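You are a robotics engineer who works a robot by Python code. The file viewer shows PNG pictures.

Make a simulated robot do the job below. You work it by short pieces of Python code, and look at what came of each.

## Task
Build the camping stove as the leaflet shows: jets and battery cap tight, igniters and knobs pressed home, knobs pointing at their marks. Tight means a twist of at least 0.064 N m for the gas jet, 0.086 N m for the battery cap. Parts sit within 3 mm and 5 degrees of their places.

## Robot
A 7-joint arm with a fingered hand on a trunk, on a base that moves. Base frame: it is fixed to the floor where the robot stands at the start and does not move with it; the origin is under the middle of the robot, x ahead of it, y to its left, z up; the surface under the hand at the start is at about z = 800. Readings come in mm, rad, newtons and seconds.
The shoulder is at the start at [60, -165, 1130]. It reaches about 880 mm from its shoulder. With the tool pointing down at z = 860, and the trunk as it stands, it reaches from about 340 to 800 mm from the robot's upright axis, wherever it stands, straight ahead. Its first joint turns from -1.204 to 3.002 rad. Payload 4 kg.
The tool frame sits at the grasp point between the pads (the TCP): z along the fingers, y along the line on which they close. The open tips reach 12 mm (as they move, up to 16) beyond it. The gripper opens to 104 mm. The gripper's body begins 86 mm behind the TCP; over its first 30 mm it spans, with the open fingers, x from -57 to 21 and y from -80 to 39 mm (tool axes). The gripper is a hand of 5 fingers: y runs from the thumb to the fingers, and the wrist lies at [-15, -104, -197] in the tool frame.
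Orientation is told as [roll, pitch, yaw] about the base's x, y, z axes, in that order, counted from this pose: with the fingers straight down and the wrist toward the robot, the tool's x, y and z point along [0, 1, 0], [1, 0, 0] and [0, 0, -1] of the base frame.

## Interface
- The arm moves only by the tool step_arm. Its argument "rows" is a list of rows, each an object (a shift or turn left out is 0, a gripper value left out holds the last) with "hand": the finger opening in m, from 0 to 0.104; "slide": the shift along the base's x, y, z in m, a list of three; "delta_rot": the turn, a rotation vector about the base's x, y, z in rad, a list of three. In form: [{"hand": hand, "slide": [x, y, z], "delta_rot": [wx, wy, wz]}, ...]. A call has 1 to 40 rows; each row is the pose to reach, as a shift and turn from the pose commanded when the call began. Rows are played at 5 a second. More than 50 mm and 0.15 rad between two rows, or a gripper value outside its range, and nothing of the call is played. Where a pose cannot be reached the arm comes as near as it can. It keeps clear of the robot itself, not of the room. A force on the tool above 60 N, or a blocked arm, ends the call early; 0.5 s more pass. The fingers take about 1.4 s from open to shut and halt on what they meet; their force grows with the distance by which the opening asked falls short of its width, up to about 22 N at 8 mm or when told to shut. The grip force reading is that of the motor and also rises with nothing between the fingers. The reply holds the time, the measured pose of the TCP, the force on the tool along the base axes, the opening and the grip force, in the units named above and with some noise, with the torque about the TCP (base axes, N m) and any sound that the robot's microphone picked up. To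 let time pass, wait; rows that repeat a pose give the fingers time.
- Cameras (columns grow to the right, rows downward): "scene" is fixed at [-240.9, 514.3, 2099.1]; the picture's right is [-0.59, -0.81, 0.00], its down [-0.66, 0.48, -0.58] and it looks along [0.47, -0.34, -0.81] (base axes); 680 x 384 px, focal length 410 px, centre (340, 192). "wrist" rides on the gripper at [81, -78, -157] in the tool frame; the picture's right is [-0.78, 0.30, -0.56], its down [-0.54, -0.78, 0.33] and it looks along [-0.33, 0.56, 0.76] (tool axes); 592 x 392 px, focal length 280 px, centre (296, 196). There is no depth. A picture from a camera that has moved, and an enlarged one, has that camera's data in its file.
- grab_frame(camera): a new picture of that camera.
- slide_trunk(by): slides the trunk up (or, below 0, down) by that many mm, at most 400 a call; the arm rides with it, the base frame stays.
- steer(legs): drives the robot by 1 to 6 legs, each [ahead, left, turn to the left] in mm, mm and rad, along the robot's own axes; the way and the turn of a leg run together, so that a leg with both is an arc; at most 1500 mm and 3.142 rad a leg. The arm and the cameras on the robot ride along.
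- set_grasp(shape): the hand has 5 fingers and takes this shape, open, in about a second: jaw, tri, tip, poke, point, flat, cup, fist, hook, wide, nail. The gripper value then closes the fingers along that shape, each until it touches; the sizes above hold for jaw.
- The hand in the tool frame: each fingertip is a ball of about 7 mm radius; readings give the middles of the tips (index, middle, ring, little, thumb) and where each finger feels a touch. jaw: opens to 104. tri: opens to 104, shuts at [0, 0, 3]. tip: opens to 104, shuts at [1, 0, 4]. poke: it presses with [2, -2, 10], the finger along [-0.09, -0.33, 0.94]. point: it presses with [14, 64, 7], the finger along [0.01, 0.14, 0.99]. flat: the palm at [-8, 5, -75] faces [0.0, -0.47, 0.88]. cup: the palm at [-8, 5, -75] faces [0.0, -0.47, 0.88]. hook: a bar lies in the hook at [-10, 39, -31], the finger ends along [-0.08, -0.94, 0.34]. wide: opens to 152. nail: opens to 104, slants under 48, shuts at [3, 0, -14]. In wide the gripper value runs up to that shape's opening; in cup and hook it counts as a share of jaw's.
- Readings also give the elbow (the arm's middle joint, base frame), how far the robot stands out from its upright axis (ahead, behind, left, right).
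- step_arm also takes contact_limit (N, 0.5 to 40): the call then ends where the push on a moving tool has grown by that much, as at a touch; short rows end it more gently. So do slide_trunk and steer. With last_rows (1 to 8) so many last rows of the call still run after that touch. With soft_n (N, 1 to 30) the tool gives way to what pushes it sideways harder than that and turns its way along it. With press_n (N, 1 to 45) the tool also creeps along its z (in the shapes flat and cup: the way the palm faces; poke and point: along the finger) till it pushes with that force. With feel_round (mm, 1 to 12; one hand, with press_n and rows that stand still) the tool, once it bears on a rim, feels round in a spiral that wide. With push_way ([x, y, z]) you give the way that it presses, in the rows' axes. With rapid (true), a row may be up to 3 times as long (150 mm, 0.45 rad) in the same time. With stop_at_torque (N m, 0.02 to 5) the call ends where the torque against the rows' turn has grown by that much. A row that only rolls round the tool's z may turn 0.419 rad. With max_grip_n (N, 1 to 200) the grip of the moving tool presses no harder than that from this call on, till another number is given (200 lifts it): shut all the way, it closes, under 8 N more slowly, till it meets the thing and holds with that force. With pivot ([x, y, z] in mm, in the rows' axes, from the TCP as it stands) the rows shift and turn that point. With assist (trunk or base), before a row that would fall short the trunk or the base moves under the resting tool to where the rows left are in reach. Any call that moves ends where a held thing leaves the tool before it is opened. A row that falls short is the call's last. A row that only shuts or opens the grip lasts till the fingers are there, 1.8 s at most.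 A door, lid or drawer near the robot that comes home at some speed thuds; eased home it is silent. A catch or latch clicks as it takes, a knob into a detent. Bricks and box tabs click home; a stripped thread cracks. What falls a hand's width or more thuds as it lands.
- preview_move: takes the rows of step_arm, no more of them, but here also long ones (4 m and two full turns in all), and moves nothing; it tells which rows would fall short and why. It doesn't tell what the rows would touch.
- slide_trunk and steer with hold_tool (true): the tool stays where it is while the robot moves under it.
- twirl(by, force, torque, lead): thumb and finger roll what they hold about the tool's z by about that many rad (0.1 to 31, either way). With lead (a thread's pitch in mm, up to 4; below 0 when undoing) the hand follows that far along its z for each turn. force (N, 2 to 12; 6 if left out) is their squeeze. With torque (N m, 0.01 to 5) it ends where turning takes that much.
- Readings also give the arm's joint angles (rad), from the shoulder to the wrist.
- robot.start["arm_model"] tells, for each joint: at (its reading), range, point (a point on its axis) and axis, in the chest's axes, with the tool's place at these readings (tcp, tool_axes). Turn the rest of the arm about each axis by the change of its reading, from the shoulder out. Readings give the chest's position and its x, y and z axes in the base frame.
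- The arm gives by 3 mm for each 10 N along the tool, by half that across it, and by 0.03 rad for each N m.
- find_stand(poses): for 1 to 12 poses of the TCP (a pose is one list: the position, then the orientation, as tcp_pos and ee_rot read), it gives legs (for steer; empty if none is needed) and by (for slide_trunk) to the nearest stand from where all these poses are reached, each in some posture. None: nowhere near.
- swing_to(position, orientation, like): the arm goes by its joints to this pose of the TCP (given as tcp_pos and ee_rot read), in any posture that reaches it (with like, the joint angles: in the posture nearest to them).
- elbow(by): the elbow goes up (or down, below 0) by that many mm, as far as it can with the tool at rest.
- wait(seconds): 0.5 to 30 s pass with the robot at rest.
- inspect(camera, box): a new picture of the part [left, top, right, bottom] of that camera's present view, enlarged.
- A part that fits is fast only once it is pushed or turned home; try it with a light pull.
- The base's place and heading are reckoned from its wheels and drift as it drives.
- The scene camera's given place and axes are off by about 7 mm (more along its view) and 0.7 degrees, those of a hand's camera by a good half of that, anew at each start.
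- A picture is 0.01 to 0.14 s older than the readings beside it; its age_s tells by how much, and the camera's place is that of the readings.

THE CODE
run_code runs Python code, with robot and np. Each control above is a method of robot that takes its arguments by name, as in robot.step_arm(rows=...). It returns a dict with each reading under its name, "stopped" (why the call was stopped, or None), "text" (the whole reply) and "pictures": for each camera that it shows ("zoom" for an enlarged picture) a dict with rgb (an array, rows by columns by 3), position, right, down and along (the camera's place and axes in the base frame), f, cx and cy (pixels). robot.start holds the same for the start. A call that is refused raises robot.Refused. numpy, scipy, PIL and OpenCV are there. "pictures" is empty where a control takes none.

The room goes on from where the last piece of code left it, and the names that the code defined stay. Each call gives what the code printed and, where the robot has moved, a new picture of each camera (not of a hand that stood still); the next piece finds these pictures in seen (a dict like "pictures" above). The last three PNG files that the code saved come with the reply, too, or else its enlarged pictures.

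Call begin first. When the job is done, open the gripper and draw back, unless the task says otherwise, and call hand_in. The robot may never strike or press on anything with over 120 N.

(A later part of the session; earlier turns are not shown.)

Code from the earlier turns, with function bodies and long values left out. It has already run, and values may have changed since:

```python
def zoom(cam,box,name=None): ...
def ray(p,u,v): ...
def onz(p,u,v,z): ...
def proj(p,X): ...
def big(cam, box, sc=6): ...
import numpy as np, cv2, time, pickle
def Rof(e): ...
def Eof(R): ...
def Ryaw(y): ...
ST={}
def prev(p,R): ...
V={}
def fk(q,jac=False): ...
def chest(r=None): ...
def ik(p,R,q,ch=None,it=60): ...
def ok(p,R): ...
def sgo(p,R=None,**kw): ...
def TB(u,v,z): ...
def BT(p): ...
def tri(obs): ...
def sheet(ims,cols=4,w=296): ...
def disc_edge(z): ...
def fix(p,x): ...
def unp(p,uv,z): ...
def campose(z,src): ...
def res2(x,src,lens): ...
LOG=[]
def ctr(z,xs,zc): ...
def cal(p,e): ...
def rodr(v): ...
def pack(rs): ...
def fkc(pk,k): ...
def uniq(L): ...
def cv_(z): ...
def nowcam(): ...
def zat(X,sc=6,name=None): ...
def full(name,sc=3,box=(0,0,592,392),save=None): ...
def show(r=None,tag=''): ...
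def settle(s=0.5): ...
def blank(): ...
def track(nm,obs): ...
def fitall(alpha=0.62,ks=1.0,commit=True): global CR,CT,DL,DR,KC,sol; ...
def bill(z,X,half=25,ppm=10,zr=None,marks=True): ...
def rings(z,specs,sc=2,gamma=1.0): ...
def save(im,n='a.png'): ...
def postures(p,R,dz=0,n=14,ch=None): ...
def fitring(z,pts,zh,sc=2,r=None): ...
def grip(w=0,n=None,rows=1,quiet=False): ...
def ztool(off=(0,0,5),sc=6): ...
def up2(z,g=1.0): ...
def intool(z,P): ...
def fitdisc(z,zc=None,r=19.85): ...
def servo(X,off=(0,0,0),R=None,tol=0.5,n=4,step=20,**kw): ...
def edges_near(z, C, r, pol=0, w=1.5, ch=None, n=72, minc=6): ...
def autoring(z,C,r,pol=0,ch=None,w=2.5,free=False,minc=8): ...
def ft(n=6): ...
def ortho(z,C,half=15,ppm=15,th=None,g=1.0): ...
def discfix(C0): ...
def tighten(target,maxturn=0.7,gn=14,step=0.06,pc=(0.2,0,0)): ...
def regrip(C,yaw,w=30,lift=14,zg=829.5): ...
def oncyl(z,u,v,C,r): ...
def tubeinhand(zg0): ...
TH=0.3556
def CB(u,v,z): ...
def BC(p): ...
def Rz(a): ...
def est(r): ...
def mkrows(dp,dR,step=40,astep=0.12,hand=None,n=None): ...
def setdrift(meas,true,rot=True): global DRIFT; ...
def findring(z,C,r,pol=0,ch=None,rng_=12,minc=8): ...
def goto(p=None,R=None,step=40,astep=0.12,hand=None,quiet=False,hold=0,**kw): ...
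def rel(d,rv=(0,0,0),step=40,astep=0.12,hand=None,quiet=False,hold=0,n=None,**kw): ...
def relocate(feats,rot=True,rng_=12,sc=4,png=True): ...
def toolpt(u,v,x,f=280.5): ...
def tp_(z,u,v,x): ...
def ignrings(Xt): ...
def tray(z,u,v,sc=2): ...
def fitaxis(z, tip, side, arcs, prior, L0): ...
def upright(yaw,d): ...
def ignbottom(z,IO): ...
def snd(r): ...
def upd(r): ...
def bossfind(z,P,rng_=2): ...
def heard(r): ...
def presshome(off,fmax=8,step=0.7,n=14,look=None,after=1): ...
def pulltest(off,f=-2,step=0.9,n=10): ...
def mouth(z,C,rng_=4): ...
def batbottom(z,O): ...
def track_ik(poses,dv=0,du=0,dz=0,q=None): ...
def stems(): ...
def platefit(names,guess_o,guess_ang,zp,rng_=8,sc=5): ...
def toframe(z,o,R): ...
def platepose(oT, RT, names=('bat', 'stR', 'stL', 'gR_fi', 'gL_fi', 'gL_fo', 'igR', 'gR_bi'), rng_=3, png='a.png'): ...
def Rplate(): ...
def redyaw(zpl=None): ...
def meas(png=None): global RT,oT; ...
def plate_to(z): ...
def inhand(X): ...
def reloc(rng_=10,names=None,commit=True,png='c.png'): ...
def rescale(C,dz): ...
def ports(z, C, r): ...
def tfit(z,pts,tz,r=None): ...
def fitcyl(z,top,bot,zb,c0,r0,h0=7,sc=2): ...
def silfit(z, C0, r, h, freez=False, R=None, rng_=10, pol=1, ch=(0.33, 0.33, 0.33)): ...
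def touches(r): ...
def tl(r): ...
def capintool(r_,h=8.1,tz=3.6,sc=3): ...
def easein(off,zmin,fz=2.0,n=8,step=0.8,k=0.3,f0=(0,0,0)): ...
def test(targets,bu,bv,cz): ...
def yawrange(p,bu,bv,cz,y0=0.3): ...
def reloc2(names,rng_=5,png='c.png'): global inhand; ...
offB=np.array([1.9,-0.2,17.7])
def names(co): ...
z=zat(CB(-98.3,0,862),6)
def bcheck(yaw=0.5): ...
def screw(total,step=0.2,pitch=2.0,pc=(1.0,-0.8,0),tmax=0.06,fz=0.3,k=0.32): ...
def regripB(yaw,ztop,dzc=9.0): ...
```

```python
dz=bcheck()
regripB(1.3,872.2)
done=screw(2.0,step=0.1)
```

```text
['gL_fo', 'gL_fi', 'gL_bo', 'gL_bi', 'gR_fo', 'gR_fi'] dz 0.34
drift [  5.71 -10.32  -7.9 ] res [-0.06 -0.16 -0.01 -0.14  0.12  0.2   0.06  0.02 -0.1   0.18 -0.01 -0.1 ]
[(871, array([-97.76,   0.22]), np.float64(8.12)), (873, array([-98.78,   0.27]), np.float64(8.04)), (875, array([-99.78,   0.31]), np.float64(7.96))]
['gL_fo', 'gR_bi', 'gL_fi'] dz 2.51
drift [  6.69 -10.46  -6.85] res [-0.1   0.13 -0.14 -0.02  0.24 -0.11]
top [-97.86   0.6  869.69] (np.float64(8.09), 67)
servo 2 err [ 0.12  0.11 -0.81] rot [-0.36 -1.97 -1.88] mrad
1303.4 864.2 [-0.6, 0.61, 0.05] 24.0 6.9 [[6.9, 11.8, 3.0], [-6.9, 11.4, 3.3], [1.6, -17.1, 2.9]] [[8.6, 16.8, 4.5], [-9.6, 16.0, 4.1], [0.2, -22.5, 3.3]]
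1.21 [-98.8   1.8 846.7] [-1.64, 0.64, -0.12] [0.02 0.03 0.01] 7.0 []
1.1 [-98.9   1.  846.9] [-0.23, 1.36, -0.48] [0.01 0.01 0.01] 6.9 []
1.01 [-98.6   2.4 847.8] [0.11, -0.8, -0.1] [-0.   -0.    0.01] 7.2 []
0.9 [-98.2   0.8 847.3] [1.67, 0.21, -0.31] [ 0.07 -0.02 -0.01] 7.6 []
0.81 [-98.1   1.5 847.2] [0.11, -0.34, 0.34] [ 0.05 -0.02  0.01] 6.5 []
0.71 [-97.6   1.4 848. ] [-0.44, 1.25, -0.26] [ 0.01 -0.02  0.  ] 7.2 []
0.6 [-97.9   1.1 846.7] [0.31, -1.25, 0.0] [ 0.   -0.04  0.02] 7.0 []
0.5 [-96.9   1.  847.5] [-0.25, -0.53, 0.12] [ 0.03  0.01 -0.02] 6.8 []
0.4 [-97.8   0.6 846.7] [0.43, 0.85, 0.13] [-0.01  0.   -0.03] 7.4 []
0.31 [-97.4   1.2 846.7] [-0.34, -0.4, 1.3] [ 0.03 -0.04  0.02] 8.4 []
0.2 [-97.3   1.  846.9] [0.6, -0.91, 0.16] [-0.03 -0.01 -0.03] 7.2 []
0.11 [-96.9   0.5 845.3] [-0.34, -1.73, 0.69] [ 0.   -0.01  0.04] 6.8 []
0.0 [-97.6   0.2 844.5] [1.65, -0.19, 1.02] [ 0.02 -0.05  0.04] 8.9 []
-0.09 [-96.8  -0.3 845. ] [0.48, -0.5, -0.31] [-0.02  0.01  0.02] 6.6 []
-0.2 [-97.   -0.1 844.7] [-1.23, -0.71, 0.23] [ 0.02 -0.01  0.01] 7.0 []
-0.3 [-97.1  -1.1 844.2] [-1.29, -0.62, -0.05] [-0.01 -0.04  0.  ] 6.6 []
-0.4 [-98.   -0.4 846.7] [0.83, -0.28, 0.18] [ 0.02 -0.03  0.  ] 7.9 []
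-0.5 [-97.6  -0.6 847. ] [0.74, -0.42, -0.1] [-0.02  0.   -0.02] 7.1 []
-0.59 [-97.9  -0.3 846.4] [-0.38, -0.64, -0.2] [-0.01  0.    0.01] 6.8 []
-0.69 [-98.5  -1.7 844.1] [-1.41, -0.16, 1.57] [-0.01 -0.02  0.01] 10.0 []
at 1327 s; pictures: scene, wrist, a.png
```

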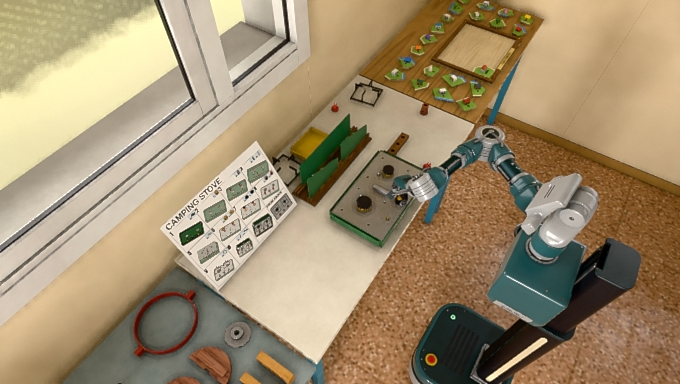

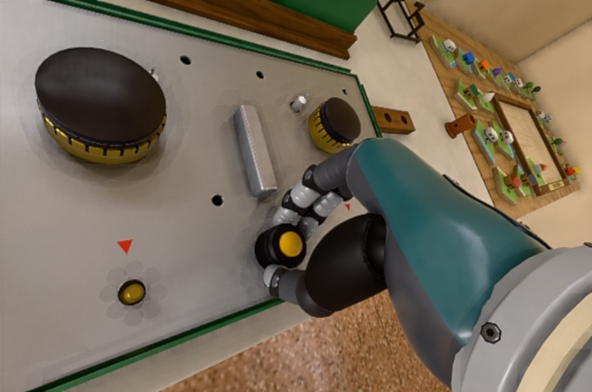

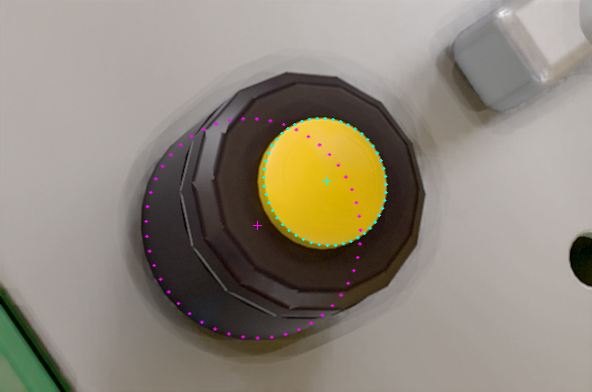

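```python
dz=bcheck()
regripB(1.3,871.5,8.0)
done=screw(2.0,step=0.1)
```

```text
['gL_fo', 'gL_fi', 'gL_bo', 'gL_bi', 'gR_fo', 'gR_fi'] dz 1.86
drift [ 6.12 -9.59 -7.21] res [ 0.04  0.15  0.1  -0.01 -0.05  0.02 -0.17 -0.08  0.   -0.01  0.08 -0.07]
[(871, array([-97.77,   0.34]), np.float64(8.12)), (873, array([-98.75,   0.38]), np.float64(8.04)), (875, array([-99.74,   0.43]), np.float64(7.96))]
['gL_fo', 'gR_bi', 'gL_fi'] dz 0.39
drift [  6.19 -10.51  -5.01] res [-0.08  0.16 -0.15  0.01  0.23 -0.17]
top [-97.83   0.54 871.11] (np.float64(8.1), 67)
servo 2 err [-0.8   0.86  0.09] rot [0.01 0.47 3.84] mrad
1341.3 866.5 [0.92, 0.39, 0.25] 20.8 6.4 [[7.6, 13.6, 3.6], [-5.2, 11.6, 3.3], [-0.5, -15.7, 2.3]] [[8.8, 17.7, 4.7], [-8.9, 14.2, 4.5], [0.0, -22.2, 3.0]]
1.2 [-97.5   0.9 848.7] [-0.42, -0.47, 0.28] [0.   0.   0.02] 6.5 []
1.1 [-97.1   0.3 849.4] [1.04, -0.77, -0.17] [-0.01 -0.02 -0.02] 7.4 []
1.0 [-97.2  -0.5 848.5] [-1.03, -1.53, -0.32] [ 0.   -0.01  0.01] 7.5 []
0.9 [-97.6  -0.4 849. ] [0.23, -0.24, -0.07] [-0.02 -0.01  0.03] 6.9 []
0.8 [-98.2  -0.1 850.1] [0.56, -2.32, -0.2] [ 0.05 -0.01  0.  ] 9.7 []
0.7 [-97.1  -1.5 850.3] [-1.71, -2.01, -0.35] [ 0.03  0.   -0.01] 10.1 []
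0.6 [-97.6  -1.3 849.2] [-0.89, -0.18, 0.09] [-0.01  0.    0.01] 7.0 []
0.5 [-98.2  -0.9 848.6] [0.29, -0.78, 0.16] [-0.03 -0.05  0.  ] 6.7 []
0.4 [-98.8  -0.8 848.4] [0.33, -1.5, 0.08] [ 0.   -0.01  0.03] 7.0 []
0.3 [-98.1  -2.3 849.2] [0.18, 0.02, 0.23] [-0.02 -0.02  0.04] 7.1 []
0.2 [-98.7  -2.4 848.7] [-1.75, 1.01, 0.0] [ 0.   -0.03  0.04] 7.4 []
0.09 [-98.7  -2.4 848.7] [-0.72, -0.9, 0.56] [ 0.   -0.01  0.04] 6.9 []
-0.0 [-99.   -1.9 847.6] [-0.1, -2.41, 0.11] [-0.06  0.01 -0.02] 10.1 []
-0.1 [-98.8  -2.1 847.4] [-1.05, -0.3, -0.07] [-0.04  0.    0.03] 6.9 []
-0.2 [-99.   -2.1 848.2] [-1.19, -0.08, 0.2] [0.01 0.01 0.01] 6.5 []
-0.3 [-99.6  -1.8 847.5] [-0.37, -0.34, -0.19] [-0.03 -0.02 -0.01] 7.2 []
-0.4 [-100.2   -2.   846.6] [-1.49, 0.32, 0.15] [-0.01  0.    0.  ] 6.8 []
-0.5 [-100.4   -2.2  847.5] [-0.64, -1.16, -0.01] [ 0.01 -0.01  0.02] 7.0 []
-0.6 [-100.4   -2.9  848. ] [-1.64, 0.24, -0.1] [-0.01 -0.01  0.  ] 6.5 []
-0.7 [-101.4   -2.2  847.2] [-0.47, -0.02, 0.14] [0.   0.01 0.  ] 7.1 []
at 1365 s; pictures: scene, wrist, a.png
```

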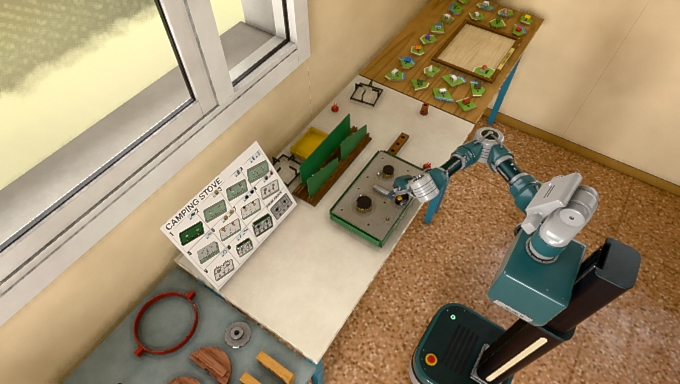

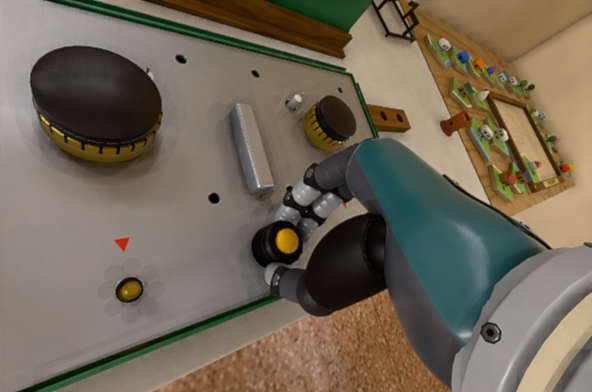

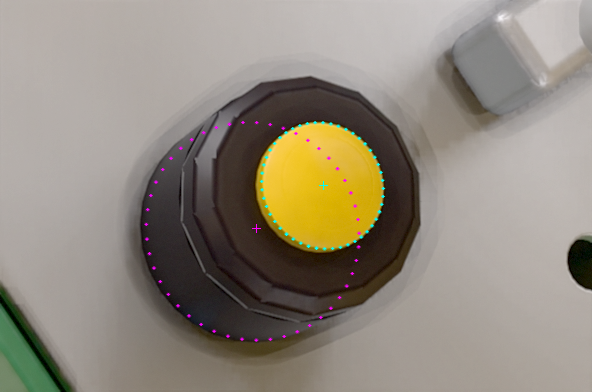

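```python
for i in range(4):
    r=rel((0,0,0.7),quiet=True); r=settle(); print(BC(ST['p']).round(1),r['mean force'],r['touch'])
    if r['mean force'][2]<-2: break
grip(44,quiet=True); rel((0,0,30),step=10,quiet=True)
Rv=Ryaw(TH+0.2)
sgo(CB(-205,30,880),Rv,quiet=True); settle()
z=zat(CB(-98.3,0,858),6); V['bcs2']=z
save(rings(z,[],2,0.6),'a.png')
```

```text
[-102.3   -3.3  865.2] [-0.3, -1.14, -0.02] [[7.9, 14.3, 2.8], [-4.8, 11.0, 3.0], None, None, [0.2, -15.1, 2.2]]
[-102.5   -3.8  865.7] [0.24, 1.4, -0.7] [[7.9, 14.2, 2.6], [-5.2, 11.1, 3.8], None, None, [0.7, -15.2, 3.7]]
[-103.3   -4.9  866.1] [-1.07, 2.54, -2.3] [[9.2, 14.1, 2.4], [-4.8, 10.2, 3.6], None, None, [1.0, -15.1, 3.1]]
PREVIEW: would fall short: row 7 (row 7: joint 4 at its end (1 is at the shoulder); short by 8.0 mm and 0.052 rad; the last pose is in reach with the trunk moved by -50.0 mm; with assist the robot looks for a place from which the rows are in reach)
Traceback (most recent call last):
  File "code194", line 6, in <module>
    sgo(CB(-205,30,880),Rv,quiet=True); settle()
    ~~~^^^^^^^^^^^^^^^^^^^^^^^^^^^^^^^
AssertionError: not reachable
at 1371 s; pictures: scene, wrist
```

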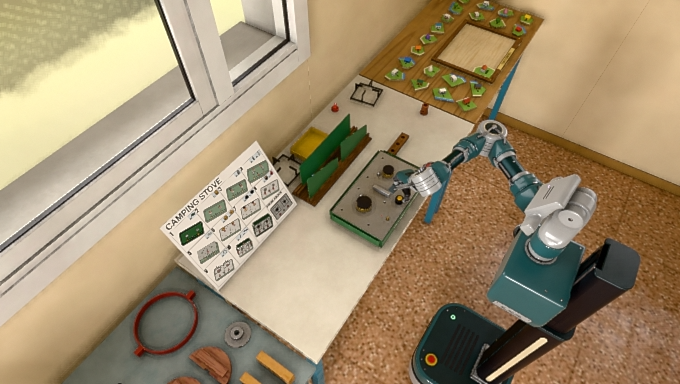

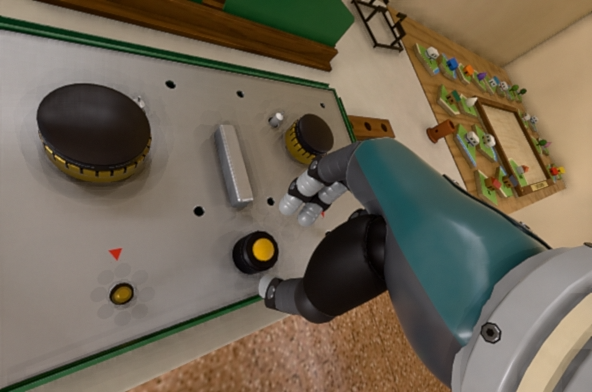

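```python
Rv=Ryaw(TH+1.3)
sgo(CB(-98,-60,905),Ryaw(TH+0.6),quiet=True)
sgo(CB(-90,-190,885),Rv,quiet=True); settle()
dz=reloc2(['gL_fo','gR_fi','gL_fi','gR_fo','gL_bo'],png=None)
z=zat(CB(-98.3,0,858),6); V['bcs2']=z
z=zat(CB(-98.3,0,858),9)
save(rings(z,[(CB(-98.3,0,848-dz),15.05,(255,0,255)),(CB(-98.3,0,872-dz),8.05)],2,0.5),'a.png')
```

```text
['gL_fo', 'gR_fi', 'gL_fi'] dz -0.79
drift [ 6.75 -8.8  -7.41] res [-0.01  0.03 -0.02  0.04  0.03 -0.07]
at 1376 s; pictures: scene, wrist, a.png
```

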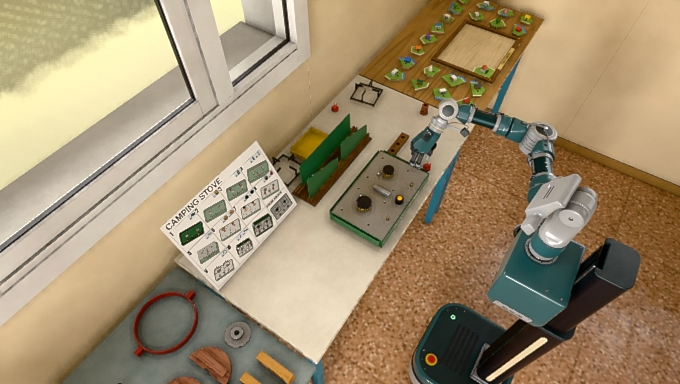

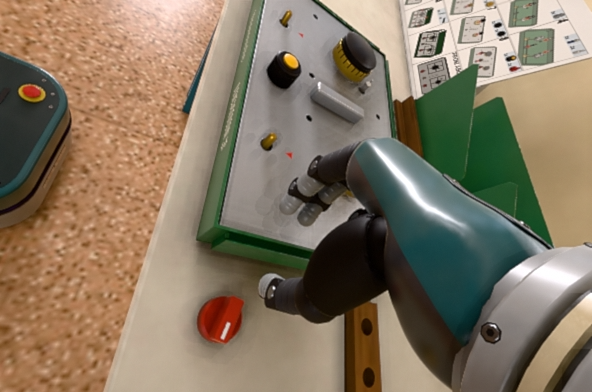

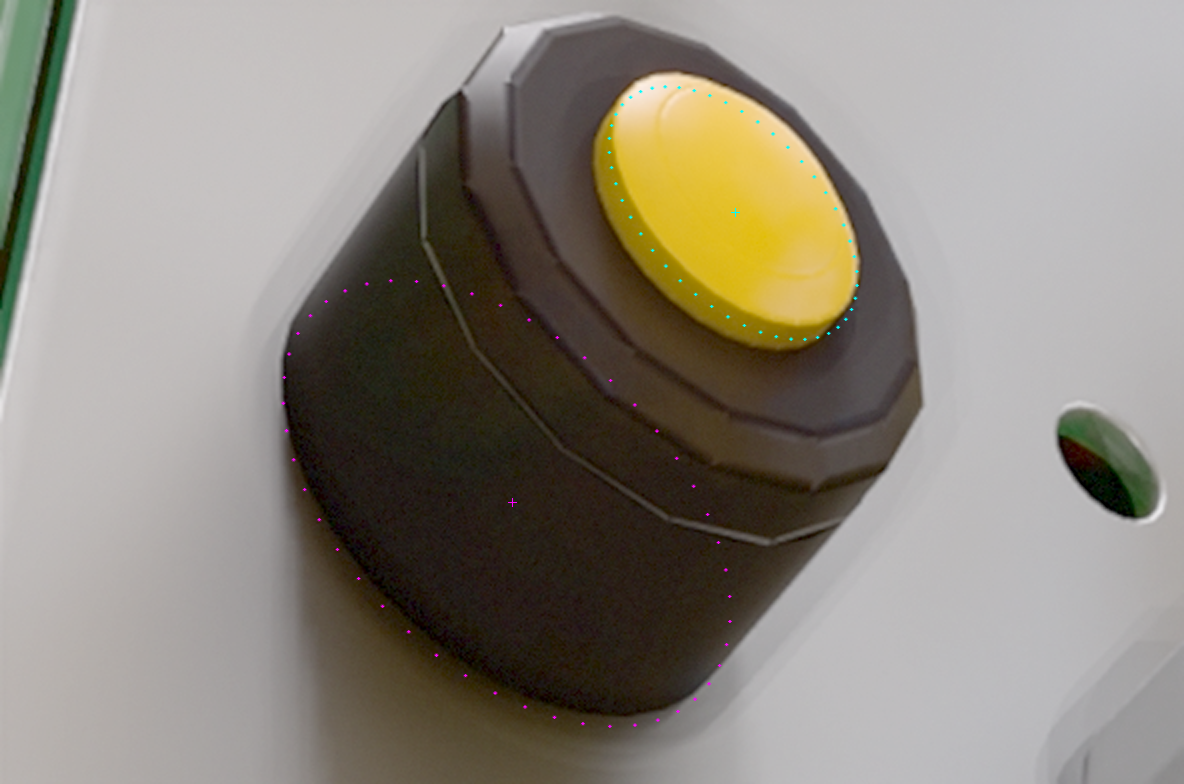

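```python
rel((0,0,20),quiet=True)
sgo(CB(-90,-25,905),Ryaw(TH+0.5),quiet=True); settle()
for k_ in range(3):
    dz=reloc(5,png=None)
    z=zat(CB(-98.3,0,862),6)
    a=findring(z,CB(-98.3,0,875-dz),8.0,-1,[.7,.7,0],rng_=3); print(BC(a[0])[:2].round(2),a[1]); settle()
save(rings(z,[(a[0],a[1]),(CB(-98.3,0,848-dz),15,(255,0,255))],2,0.6),'a.png')
print([ (l_['time'],l_['text'].split('heard')[1][:40]) for l_ in LOG if 'heard' in l_['text']])
```

```text
['gL_fo', 'gL_fi', 'gL_bo', 'gL_bi', 'gR_fo'] dz 0.18
drift [  6.05 -10.5   -9.33] res [-0.04 -0.12  0.   -0.13  0.09  0.16  0.01  0.   -0.07  0.09]
[-100.23    0.34] 7.92
['gL_fo', 'gL_fi', 'gL_bo', 'gL_bi', 'gR_fo'] dz 0.09
drift [  6.05 -10.48  -9.06] res [-0.05 -0.13  0.   -0.13  0.08  0.15  0.05  0.01 -0.08  0.1 ]
[-100.25    0.34] 7.92
['gL_fo', 'gL_fi', 'gL_bo', 'gL_bi', 'gR_fo'] dz 0.08
drift [  6.03 -10.47  -9.  ] res [-0.05 -0.13  0.01 -0.13  0.1   0.16  0.02  0.   -0.08  0.09]
[-100.25    0.33] 7.92
[(550.7, ': snap'), (613.0, ': snap')]
at 1381 s; pictures: scene, wrist, a.png
```

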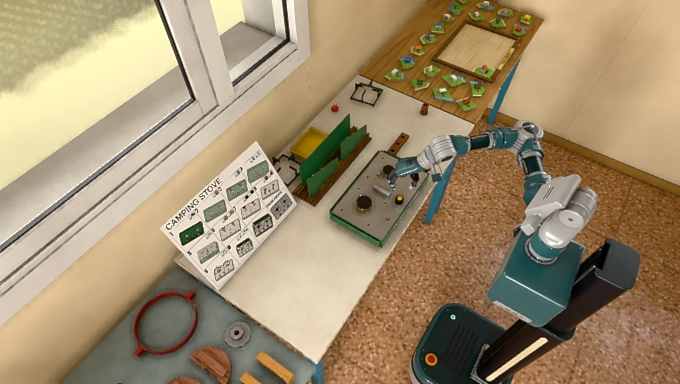

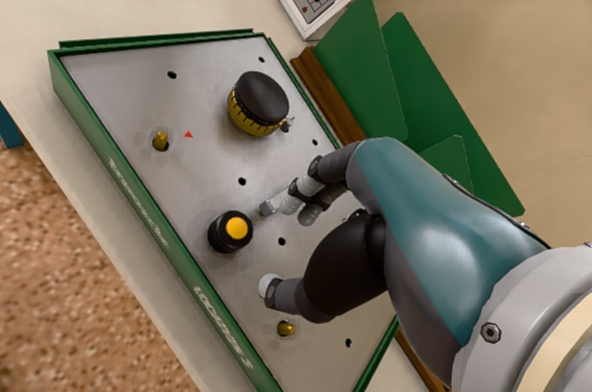

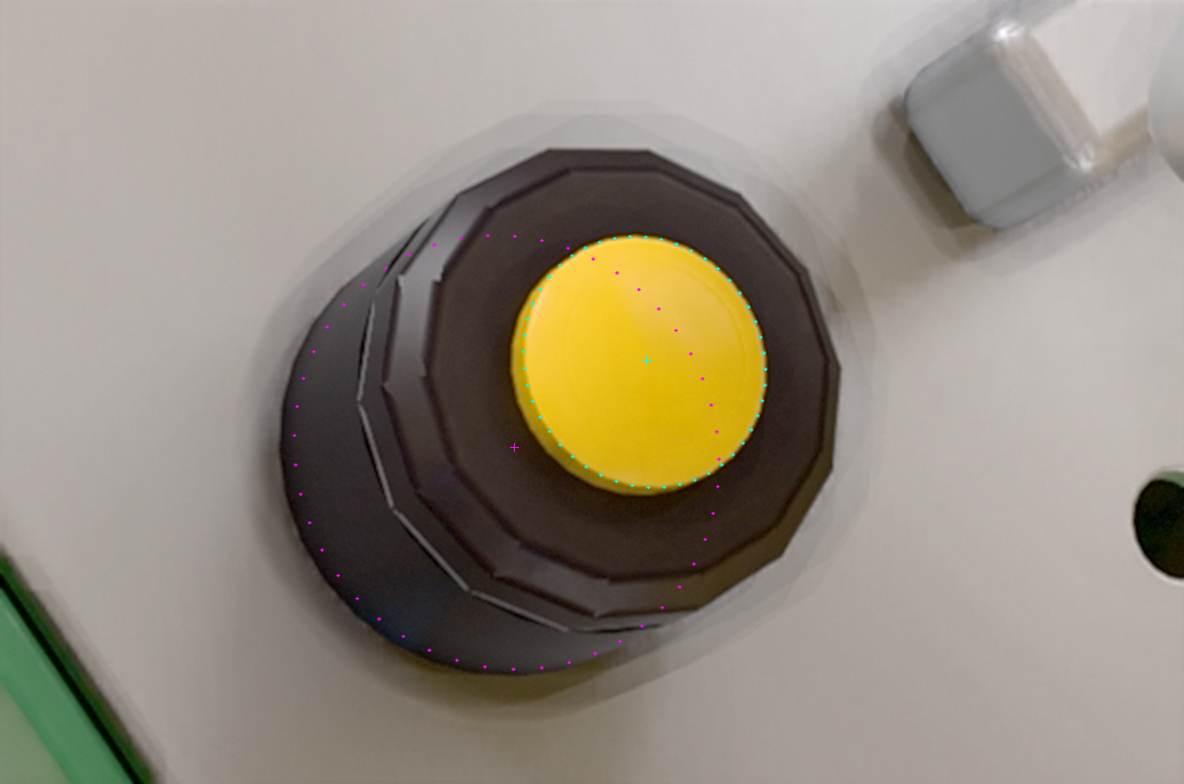

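```python
def regripB(yaw,ztop,dzc=9.0):
    Rb=Ryaw(TH+yaw)
    sgo(CB(-98.8,0.2,895),Rb,quiet=True); settle()
    dz=reloc2(['gL_fo','gR_fi','gR_bi','gR_fo','gL_fi'],png=None)
    z=ztool((0,0,20),6); a=findring(z,CB(-98.8,0.2,ztop-dz),8.03,-1,[.7,.7,0],rng_=4); print('top',BC(a[0]),a[1:])
    Cx=a[0] if a[2]>40 else CB(-98.8,0.2,0)
    servo((Cx[0],Cx[1],ztop-dzc-dz),(1.2,-0.4,3.6),Rb,n=3,step=6,contact_limit=2)
    r=grip(0,10,quiet=True); r=settle(); tl(r)
regripB(1.3,872.5,9.0)
done=screw(2.0,step=0.1)
```

```text
['gL_fo', 'gR_bi', 'gL_fi'] dz 0.67
drift [  6.52 -10.8   -7.93] res [-0.07  0.09 -0.1  -0.01  0.17 -0.08]
top [-98.64   0.29 871.83] (np.float64(8.04), 67)
servo 2 err [ 0.26 -0.39 -0.59] rot [-1.62 -2.83 -3.56] mrad
1389.0 865.8 [-1.43, -0.49, 0.15] 23.2 10.2 [[7.3, 13.9, 3.5], [-6.9, 11.8, 2.9], [0.7, -16.2, 1.2]] [[9.6, 17.6, 3.8], [-8.5, 15.9, 4.5], [0.1, -21.4, 2.9]]
1.21 [-99.    0.7 848.5] [0.98, -0.47, -0.46] [-0.02 -0.02  0.01] 10.1 []
1.11 [-98.6   0.5 847.8] [-0.95, -0.58, 0.38] [0.04 0.   0.  ] 10.5 []
1.0 [-98.5  -0.3 847.7] [-0.62, 0.72, 0.26] [ 0.01 -0.03  0.01] 10.2 []
0.9 [-98.8   0.3 846.7] [0.91, -1.8, 0.36] [0.01 0.02 0.04] 9.6 []
0.8 [-99.1   0.1 846.5] [1.9, 0.85, -0.04] [ 0.01 -0.04  0.02] 9.9 []
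0.7 [-98.4  -0.6 848.2] [-0.44, 0.12, -0.11] [0.05 0.01 0.03] 9.9 []
0.6 [-98.3  -1.  847.3] [-0.75, -0.52, -0.29] [0.02 0.04 0.03] 10.4 []
0.5 [-99.2  -0.3 845.8] [1.67, -0.01, -0.08] [ 0.01 -0.01  0.03] 9.6 []
0.4 [-97.7  -0.9 847.8] [-1.86, -0.49, -0.01] [ 0.03 -0.01  0.  ] 10.1 []
0.3 [-99.2  -0.4 847.4] [-0.02, 0.81, -0.18] [-0.02 -0.03  0.01] 10.1 []
0.2 [-98.5  -0.5 847.4] [-0.79, 0.63, 0.25] [-0.01 -0.01  0.02] 10.5 []
0.1 [-98.9  -0.9 847.3] [1.58, -0.07, 0.13] [-0.03  0.01  0.  ] 9.9 []
0.01 [-99.1  -0.4 847.5] [-0.78, -0.33, -0.45] [-0.03 -0.02  0.01] 10.3 []
-0.09 [-98.7  -0.5 847.4] [-2.25, -0.13, 0.03] [-0.01  0.    0.03] 10.0 []
-0.2 [-99.2  -0.3 847.5] [-0.54, -1.02, 0.08] [ 0.02 -0.02  0.01] 9.7 []
-0.3 [-99.1  -0.7 847.6] [0.04, -0.92, 0.24] [-0.01 -0.02  0.02] 9.9 []
-0.4 [-99.5  -0.7 847.3] [-1.45, -0.28, -0.07] [ 0.   -0.02  0.03] 9.7 []
-0.5 [-100.1   -1.4  847.2] [0.57, 0.85, 0.13] [ 0.03 -0.05  0.01] 10.7 []
-0.59 [-99.7  -1.  847.5] [-1.29, 0.61, -0.23] [-0.   -0.02  0.03] 9.8 []
-0.7 [-100.    -1.1  844.5] [-0.26, -1.68, -0.33] [-0.02 -0.01 -0.01] 9.8 []
at 1415 s; pictures: scene, wrist, 2827_zoom.png, 2828_zoom.png, 2829_zoom.png
```

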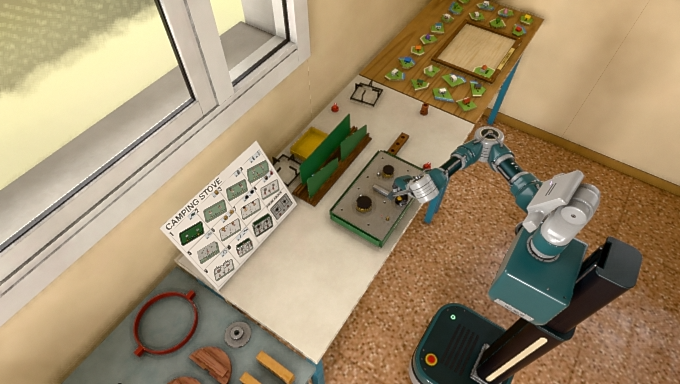

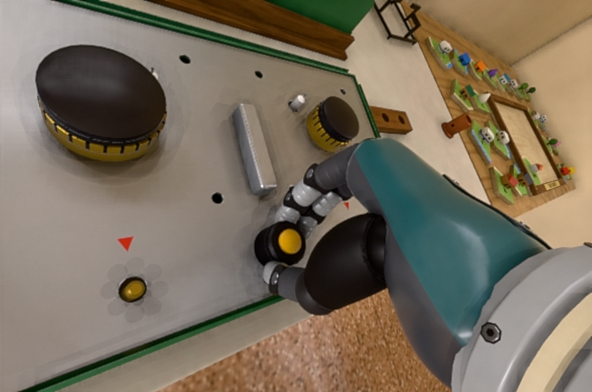

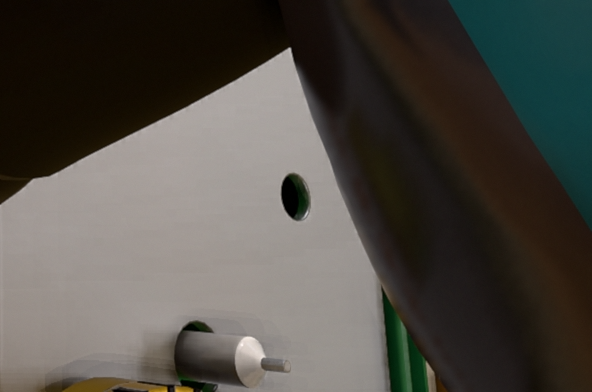

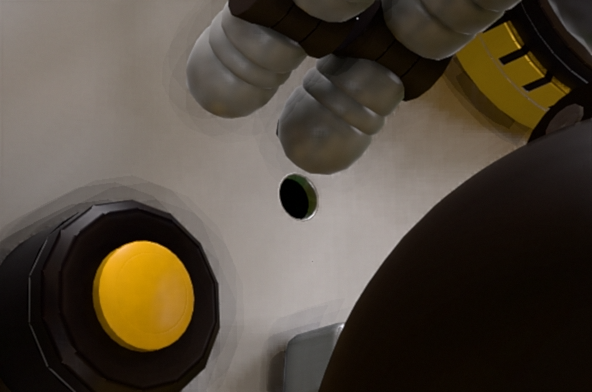

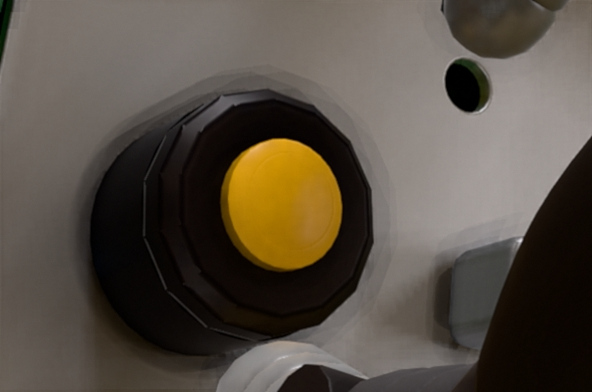

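```python
dz=bcheck()
regripB(1.3,871.8,8.5)
done=screw(2.0,step=0.1)
save(ztool((0,0,10),5)['rgb'],'b.png')
```

```text
['gL_fo', 'gL_fi', 'gL_bo', 'gL_bi', 'gR_fo'] dz 0.36
drift [  6.28 -10.04  -6.43] res [ 0.03  0.08  0.1  -0.13  0.01  0.09 -0.15 -0.08  0.01  0.02]
[(871, array([-98.2 ,   0.21]), np.float64(8.09)), (873, array([-99.2 ,   0.25]), np.float64(8.0)), (875, array([-100.22,    0.28]), np.float64(7.92))]
['gL_fo', 'gR_bi', 'gL_fi'] dz 0.98
drift [  7.29 -11.24  -6.89] res [-0.13  0.17 -0.19 -0.02  0.32 -0.15]
top [-98.25   0.17 870.82] (np.float64(8.05), 67)
servo 2 err [ 0.76  0.62 -0.65] rot [ 0.67 -3.39  4.8 ] mrad
1430.3 866.4 [0.01, -0.76, 0.11] 22.6 10.1 [[6.7, 13.1, 4.3], [-7.0, 11.7, 3.3], [-1.1, -17.6, 2.5]] [[7.7, 17.4, 4.0], [-9.5, 15.5, 3.5], [0.2, -21.8, 2.7]]
1.2 [-98.7   0.3 849.4] [-1.61, -1.41, 0.21] [-0.01  0.03  0.04] 10.2 []
1.1 [-99.8   0.5 849.1] [-0.68, 0.81, -0.15] [0.01 0.   0.03] 10.5 []
1.0 [-99.1   0.2 848.1] [0.88, -1.12, 0.07] [0.03 0.01 0.06] 9.6 []
at 1435 s; pictures: scene, wrist, a.png, b.png
```

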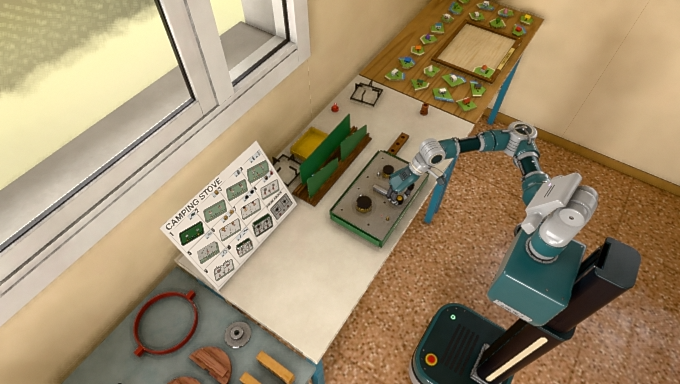

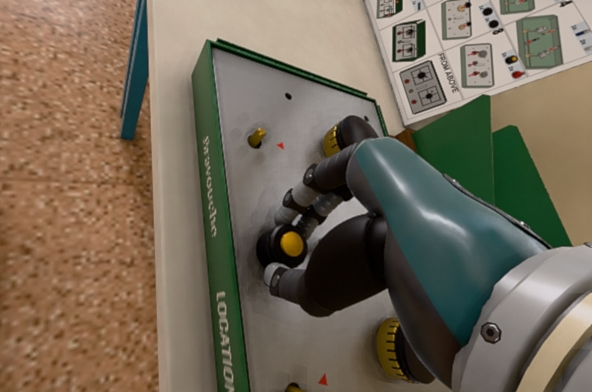

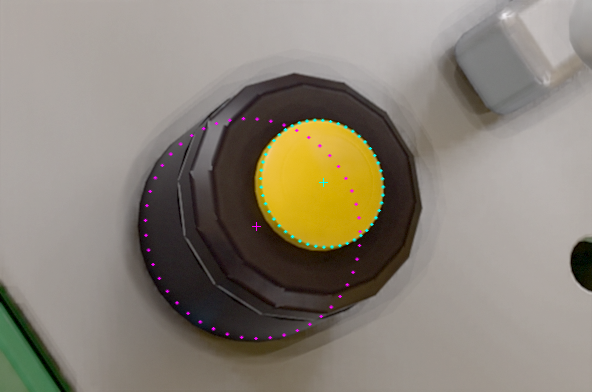

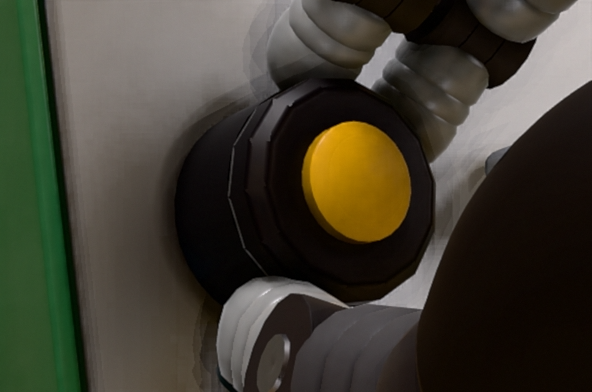

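```python
np.set_printoptions(precision=3,suppress=True)
okk=tighten(0.12,maxturn=0.8,gn=12,step=0.04,pc=(1,-0.8,0)); print(okk)
save(ztool((0,0,10),5)['rgb'],'b.png')
```

```text
shut (array([ 1.797,  0.273, -0.223]), array([ 0.033, -0.023,  0.063]), np.float64(0.01699673171197595))
0.04 [ 1.487 -1.467 -0.14 ] 0.057
0.08 [ 0.833  0.737 -0.143] 0.077
0.12 [ 1.097 -1.213 -0.203] 0.073
0.16 [-0.349 -1.308  0.035] 0.109
0.2 [0.31  1.389 0.039] 0.118
0.24 [ 1.315 -1.796  0.04 ] 0.111
0.28 [ 0.441 -1.346 -0.002] 0.117
0.32 [ 0.343  2.749 -0.029] 0.096
0.36 [ 0.41  -1.329 -0.034] 0.141
True
at 1486 s; pictures: scene, wrist, b.png
```

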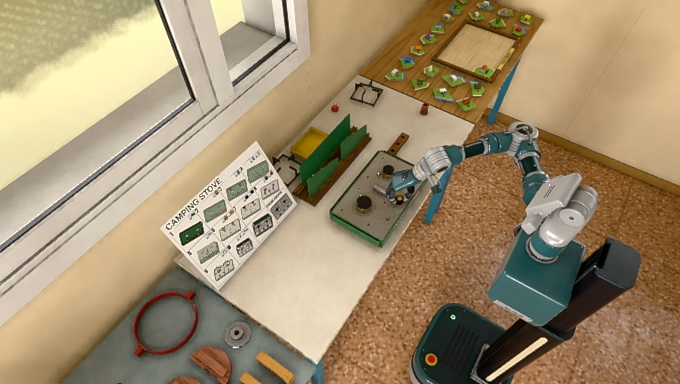

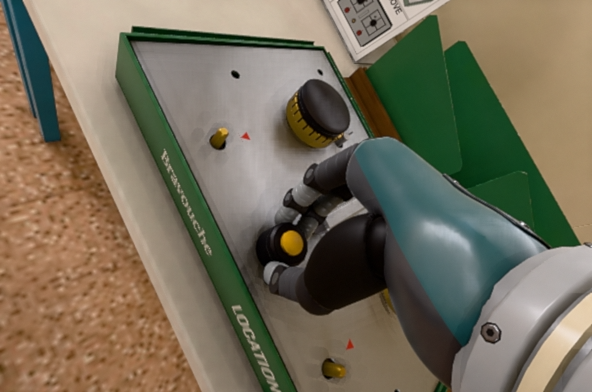

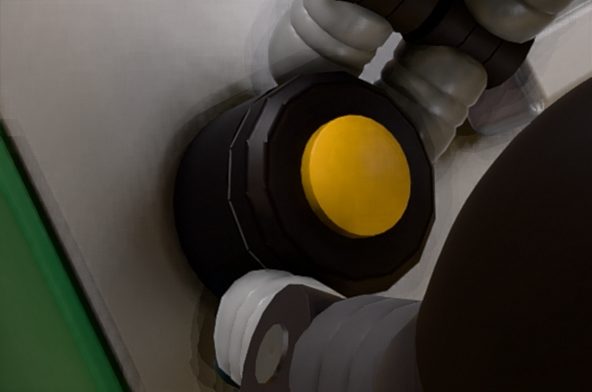

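```python
f1=ft(10); print('held',f1)
grip(44,quiet=True); f0=ft(10); print('open',f0)
rel((0,0,35),step=10,quiet=True)
sgo(CB(-90,-25,905),Ryaw(TH+0.5),quiet=True); settle()
dz=reloc(5,png=None)
z=zat(CB(-98.3,0,862),6)
a=findring(z,CB(-98.3,0,875-dz),8.0,-1,[.7,.7,0],rng_=3); print(BC(a[0])[:2].round(2),a[1])
save(rings(z,[],1,0.6),'a.png')
```

```text
held (array([ 0.476, -1.324, -0.173]), array([ 0.041, -0.013,  0.121]), np.float64(0.02385372088375313))
open (array([-0.118,  0.006, -0.052]), array([-0.002,  0.003, -0.   ]), np.float64(0.01414213562373095))
['gL_fo', 'gL_fi', 'gL_bo', 'gL_bi', 'gR_fo'] dz 0.75
drift [  6.133 -10.049  -8.813] res [-0.007 -0.016  0.038 -0.04   0.017  0.058 -0.03  -0.021 -0.017  0.018]
[-100.39    0.54] 7.9
at 1500 s; pictures: scene, wrist, a.png
```

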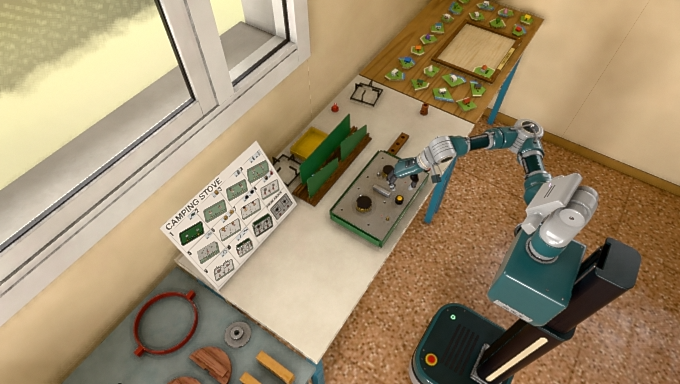

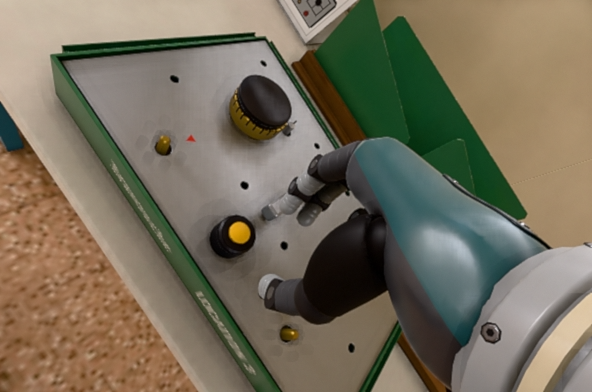

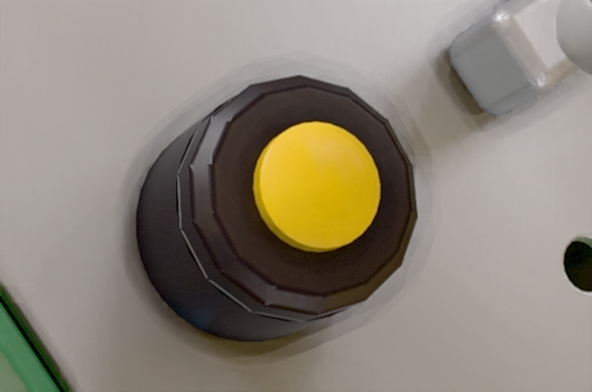

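```python
z=zat(CB(-102.6,-90,858),8); im_s=rings(z,[],1,0.7)
rel((0,0,15),quiet=True)
sgo(TB(215,-560,900),Ryaw(TH+0.5),quiet=True); settle()
dz1=reloc2(['gR_fo','gR_fi','gR_bo','gR_bi','gL_fi'],png=None)
V['kA1']=z=zat(TB(225,-510,815),6); save(rings(z,[],2,0.8),'a.png')
z=zat(CB(-102.6,-90,858),8); im_s2=rings(z,[],1,0.7)
sgo(TB(250,-545,890),Ryaw(TH-0.3),quiet=True); settle()
dz2=reloc2(['gR_fo','gR_fi','gR_bo','gR_bi','gL_fi'],png=None)
V['kA2']=z=zat(TB(225,-510,815),6); save(rings(z,[],2,0.8),'b.png')
save(sheet([im_s,im_s2],2,592),'c.png')
```

```text
['gR_fo', 'gR_bo'] dz 0
drift [  3.38  -10.514  -8.909] res [-0.602 -0.224  0.602  0.224]
['gR_fo', 'gR_bo'] dz 0
drift [  5.373 -10.293 -10.442] res [-0.365 -0.135  0.365  0.135]
at 1505 s; pictures: scene, wrist, a.png, b.png, c.png
```

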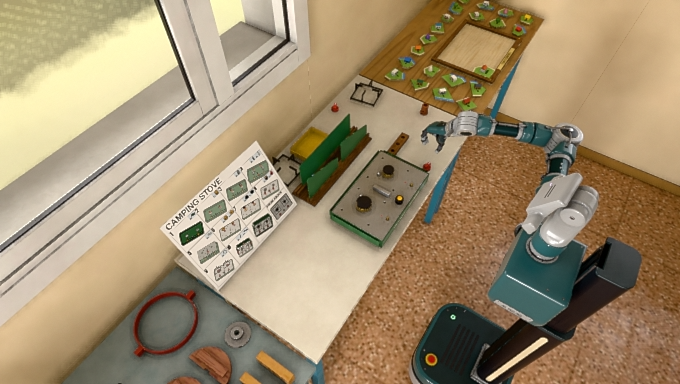

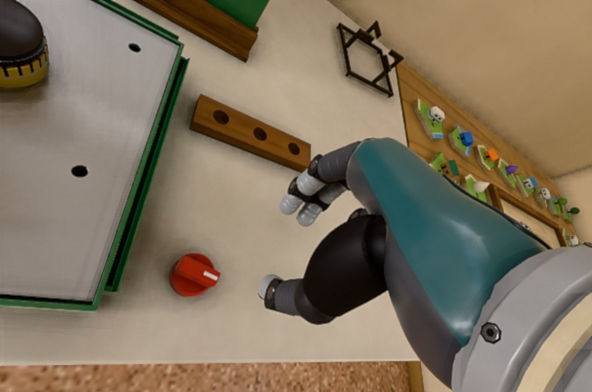

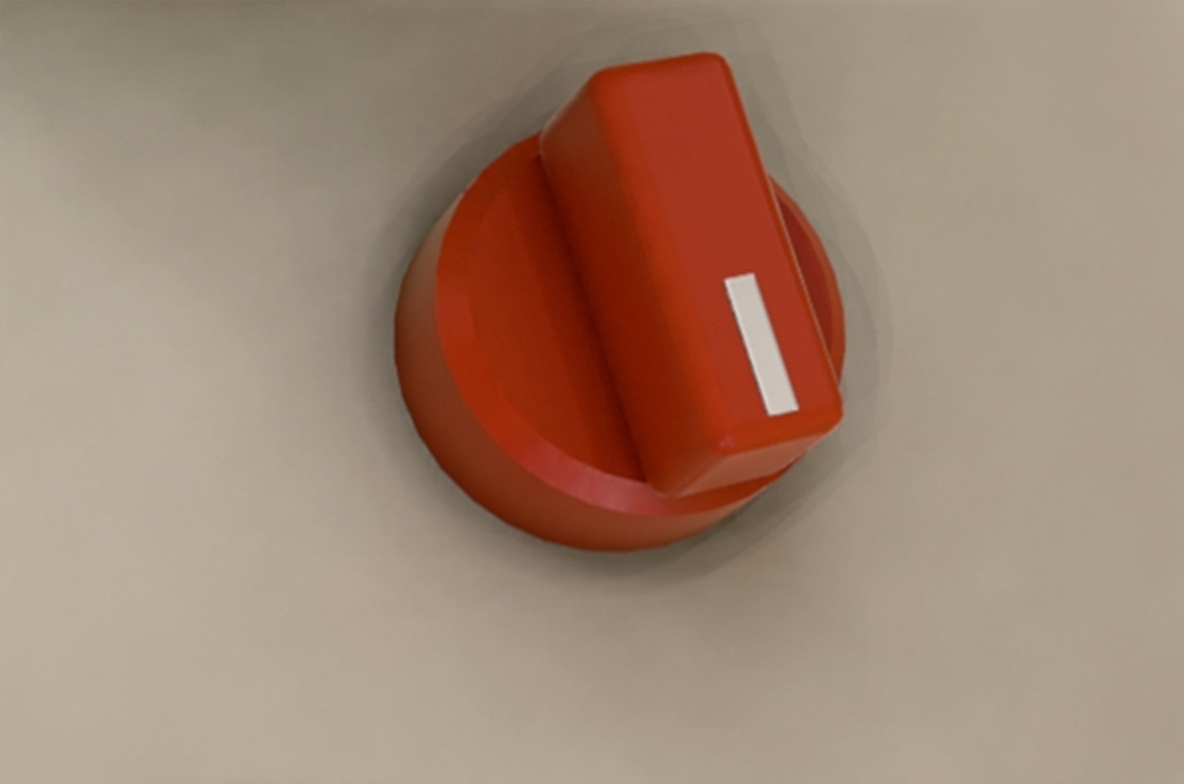

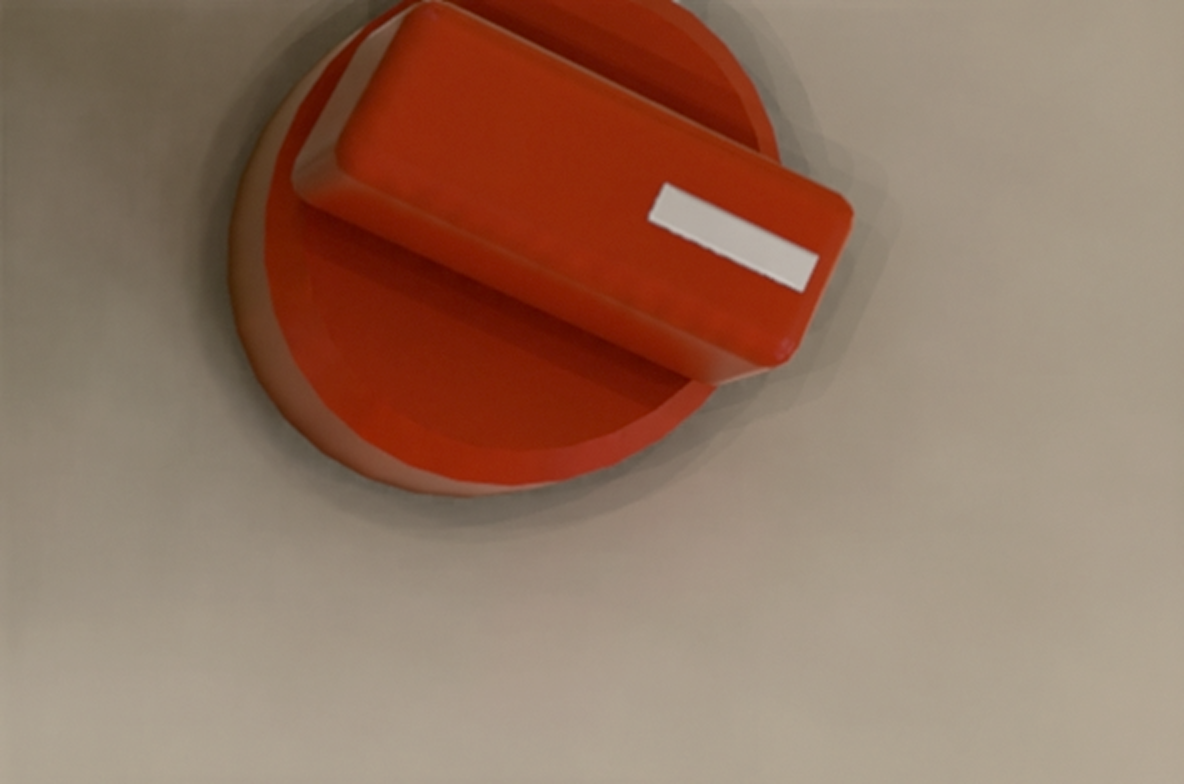

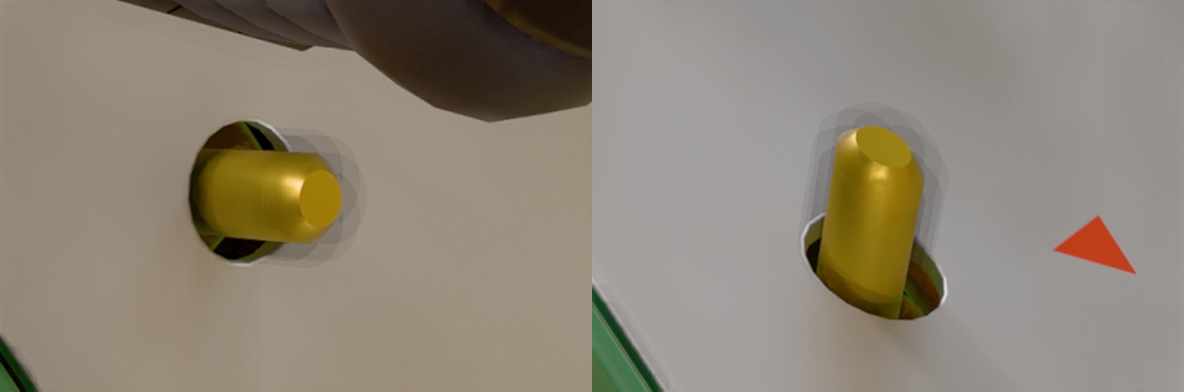

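```python
np.set_printoptions(precision=2,suppress=True)
k1,k2=V['kA1'],V['kA2']
p1=[(725,278),(753,273),(797,410),(768,415)]; p2=[(648,219),(666,183),(818,256),(803,291)]
for a_,b_ in zip(p1,p2):
    X,rs=tri([(k1,a_[0]/2,a_[1]/2),(k2,b_[0]/2,b_[1]/2)]); print(BT(X),rs)
for zb in (799,800,801):
    f=fitring(k1,[(400,300),(395,350),(410,410),(460,480),(530,532),(610,550),(690,537)],zb); print(zb,BT(np.r_[f[0][:2],zb]),f)
    f=fitring(k2,[(262,145),(236,210),(230,280),(250,360),(300,430),(380,480),(460,496)],zb); print(zb,BT(np.r_[f[0][:2],zb]),f)
for zh in (824,826,828):
    for kk,pp_ in ((k1,p1),(k2,p2)):
        P=np.array([BT(x) for x in unp(kk,np.array(pp_)/2,zh)]); d=(P[2]+P[3]-P[0]-P[1])/2
        print(zh,P[:2].mean(0),P[2:].mean(0),'len',np.linalg.norm(d).round(2),'dir',np.degrees(np.arctan2(d[1],d[0])).round(1),'w',np.linalg.norm(P[0]-P[1]).round(2))
    print([BT(x) for x in unp(k2,np.array([(425,3),(338,160),(785,362),(855,208)])/2,zh-0.5)])
```

```text
[ 234.46 -507.92  826.51] [0.1 0.1]
[ 236.81 -508.65  826.37] [0.14 0.14]
[ 233.77 -519.45  825.81] [0.14 0.14]
[ 231.38 -518.69  826.11] [0.21 0.21]
799 [ 236.27 -505.35  799.  ] (array([ 397.43, -391.47,   17.21]), np.float64(0.1))
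799 [ 236.17 -505.05  799.  ] (array([ 397.22, -391.23,   16.59]), np.float64(0.06))
800 [ 235.78 -505.45  800.  ] (array([ 397.  , -391.74,   17.14]), np.float64(0.1))
800 [ 236.01 -504.81  800.  ] (array([ 396.99, -391.06,   16.52]), np.float64(0.06))
801 [ 235.29 -505.55  801.  ] (array([ 396.58, -392.01,   17.08]), np.float64(0.09))
801 [ 235.85 -504.57  801.  ] (array([ 396.76, -390.89,   16.46]), np.float64(0.06))
824 [ 236.87 -507.96  824.  ] [ 233.47 -518.85  824.  ] len 11.4 dir -107.3 w 2.39
824 [ 236.15 -509.07  824.  ] [ 233.01 -519.85  824.  ] len 11.23 dir -106.2 w 2.49
[array([ 246.19, -492.42,  823.5 ]), array([ 235.89, -489.36,  823.5 ]), array([ 227.4 , -519.28,  823.5 ]), array([ 237.64, -522.3 ,  823.5 ])]
826 [ 235.77 -508.17  826.  ] [ 232.4  -518.96  826.  ] len 11.31 dir -107.3 w 2.37
826 [ 235.8 -508.5  826. ] [ 232.69 -519.19  826.  ] len 11.13 dir -106.2 w 2.47
[array([ 245.75, -492.01,  825.5 ]), array([ 235.55, -488.97,  825.5 ]), array([ 227.13, -518.63,  825.5 ]), array([ 237.27, -521.62,  825.5 ])]
828 [ 234.68 -508.37  828.  ] [ 231.34 -519.08  828.  ] len 11.21 dir -107.3 w 2.35
828 [ 235.45 -507.94  828.  ] [ 232.37 -518.53  828.  ] len 11.03 dir -106.2 w 2.45
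[array([ 245.31, -491.59,  827.5 ]), array([ 235.2 , -488.58,  827.5 ]), array([ 226.86, -517.97,  827.5 ]), array([ 236.91, -520.94,  827.5 ])]
at 1505 s; pictures: none, as the robot has not moved
```

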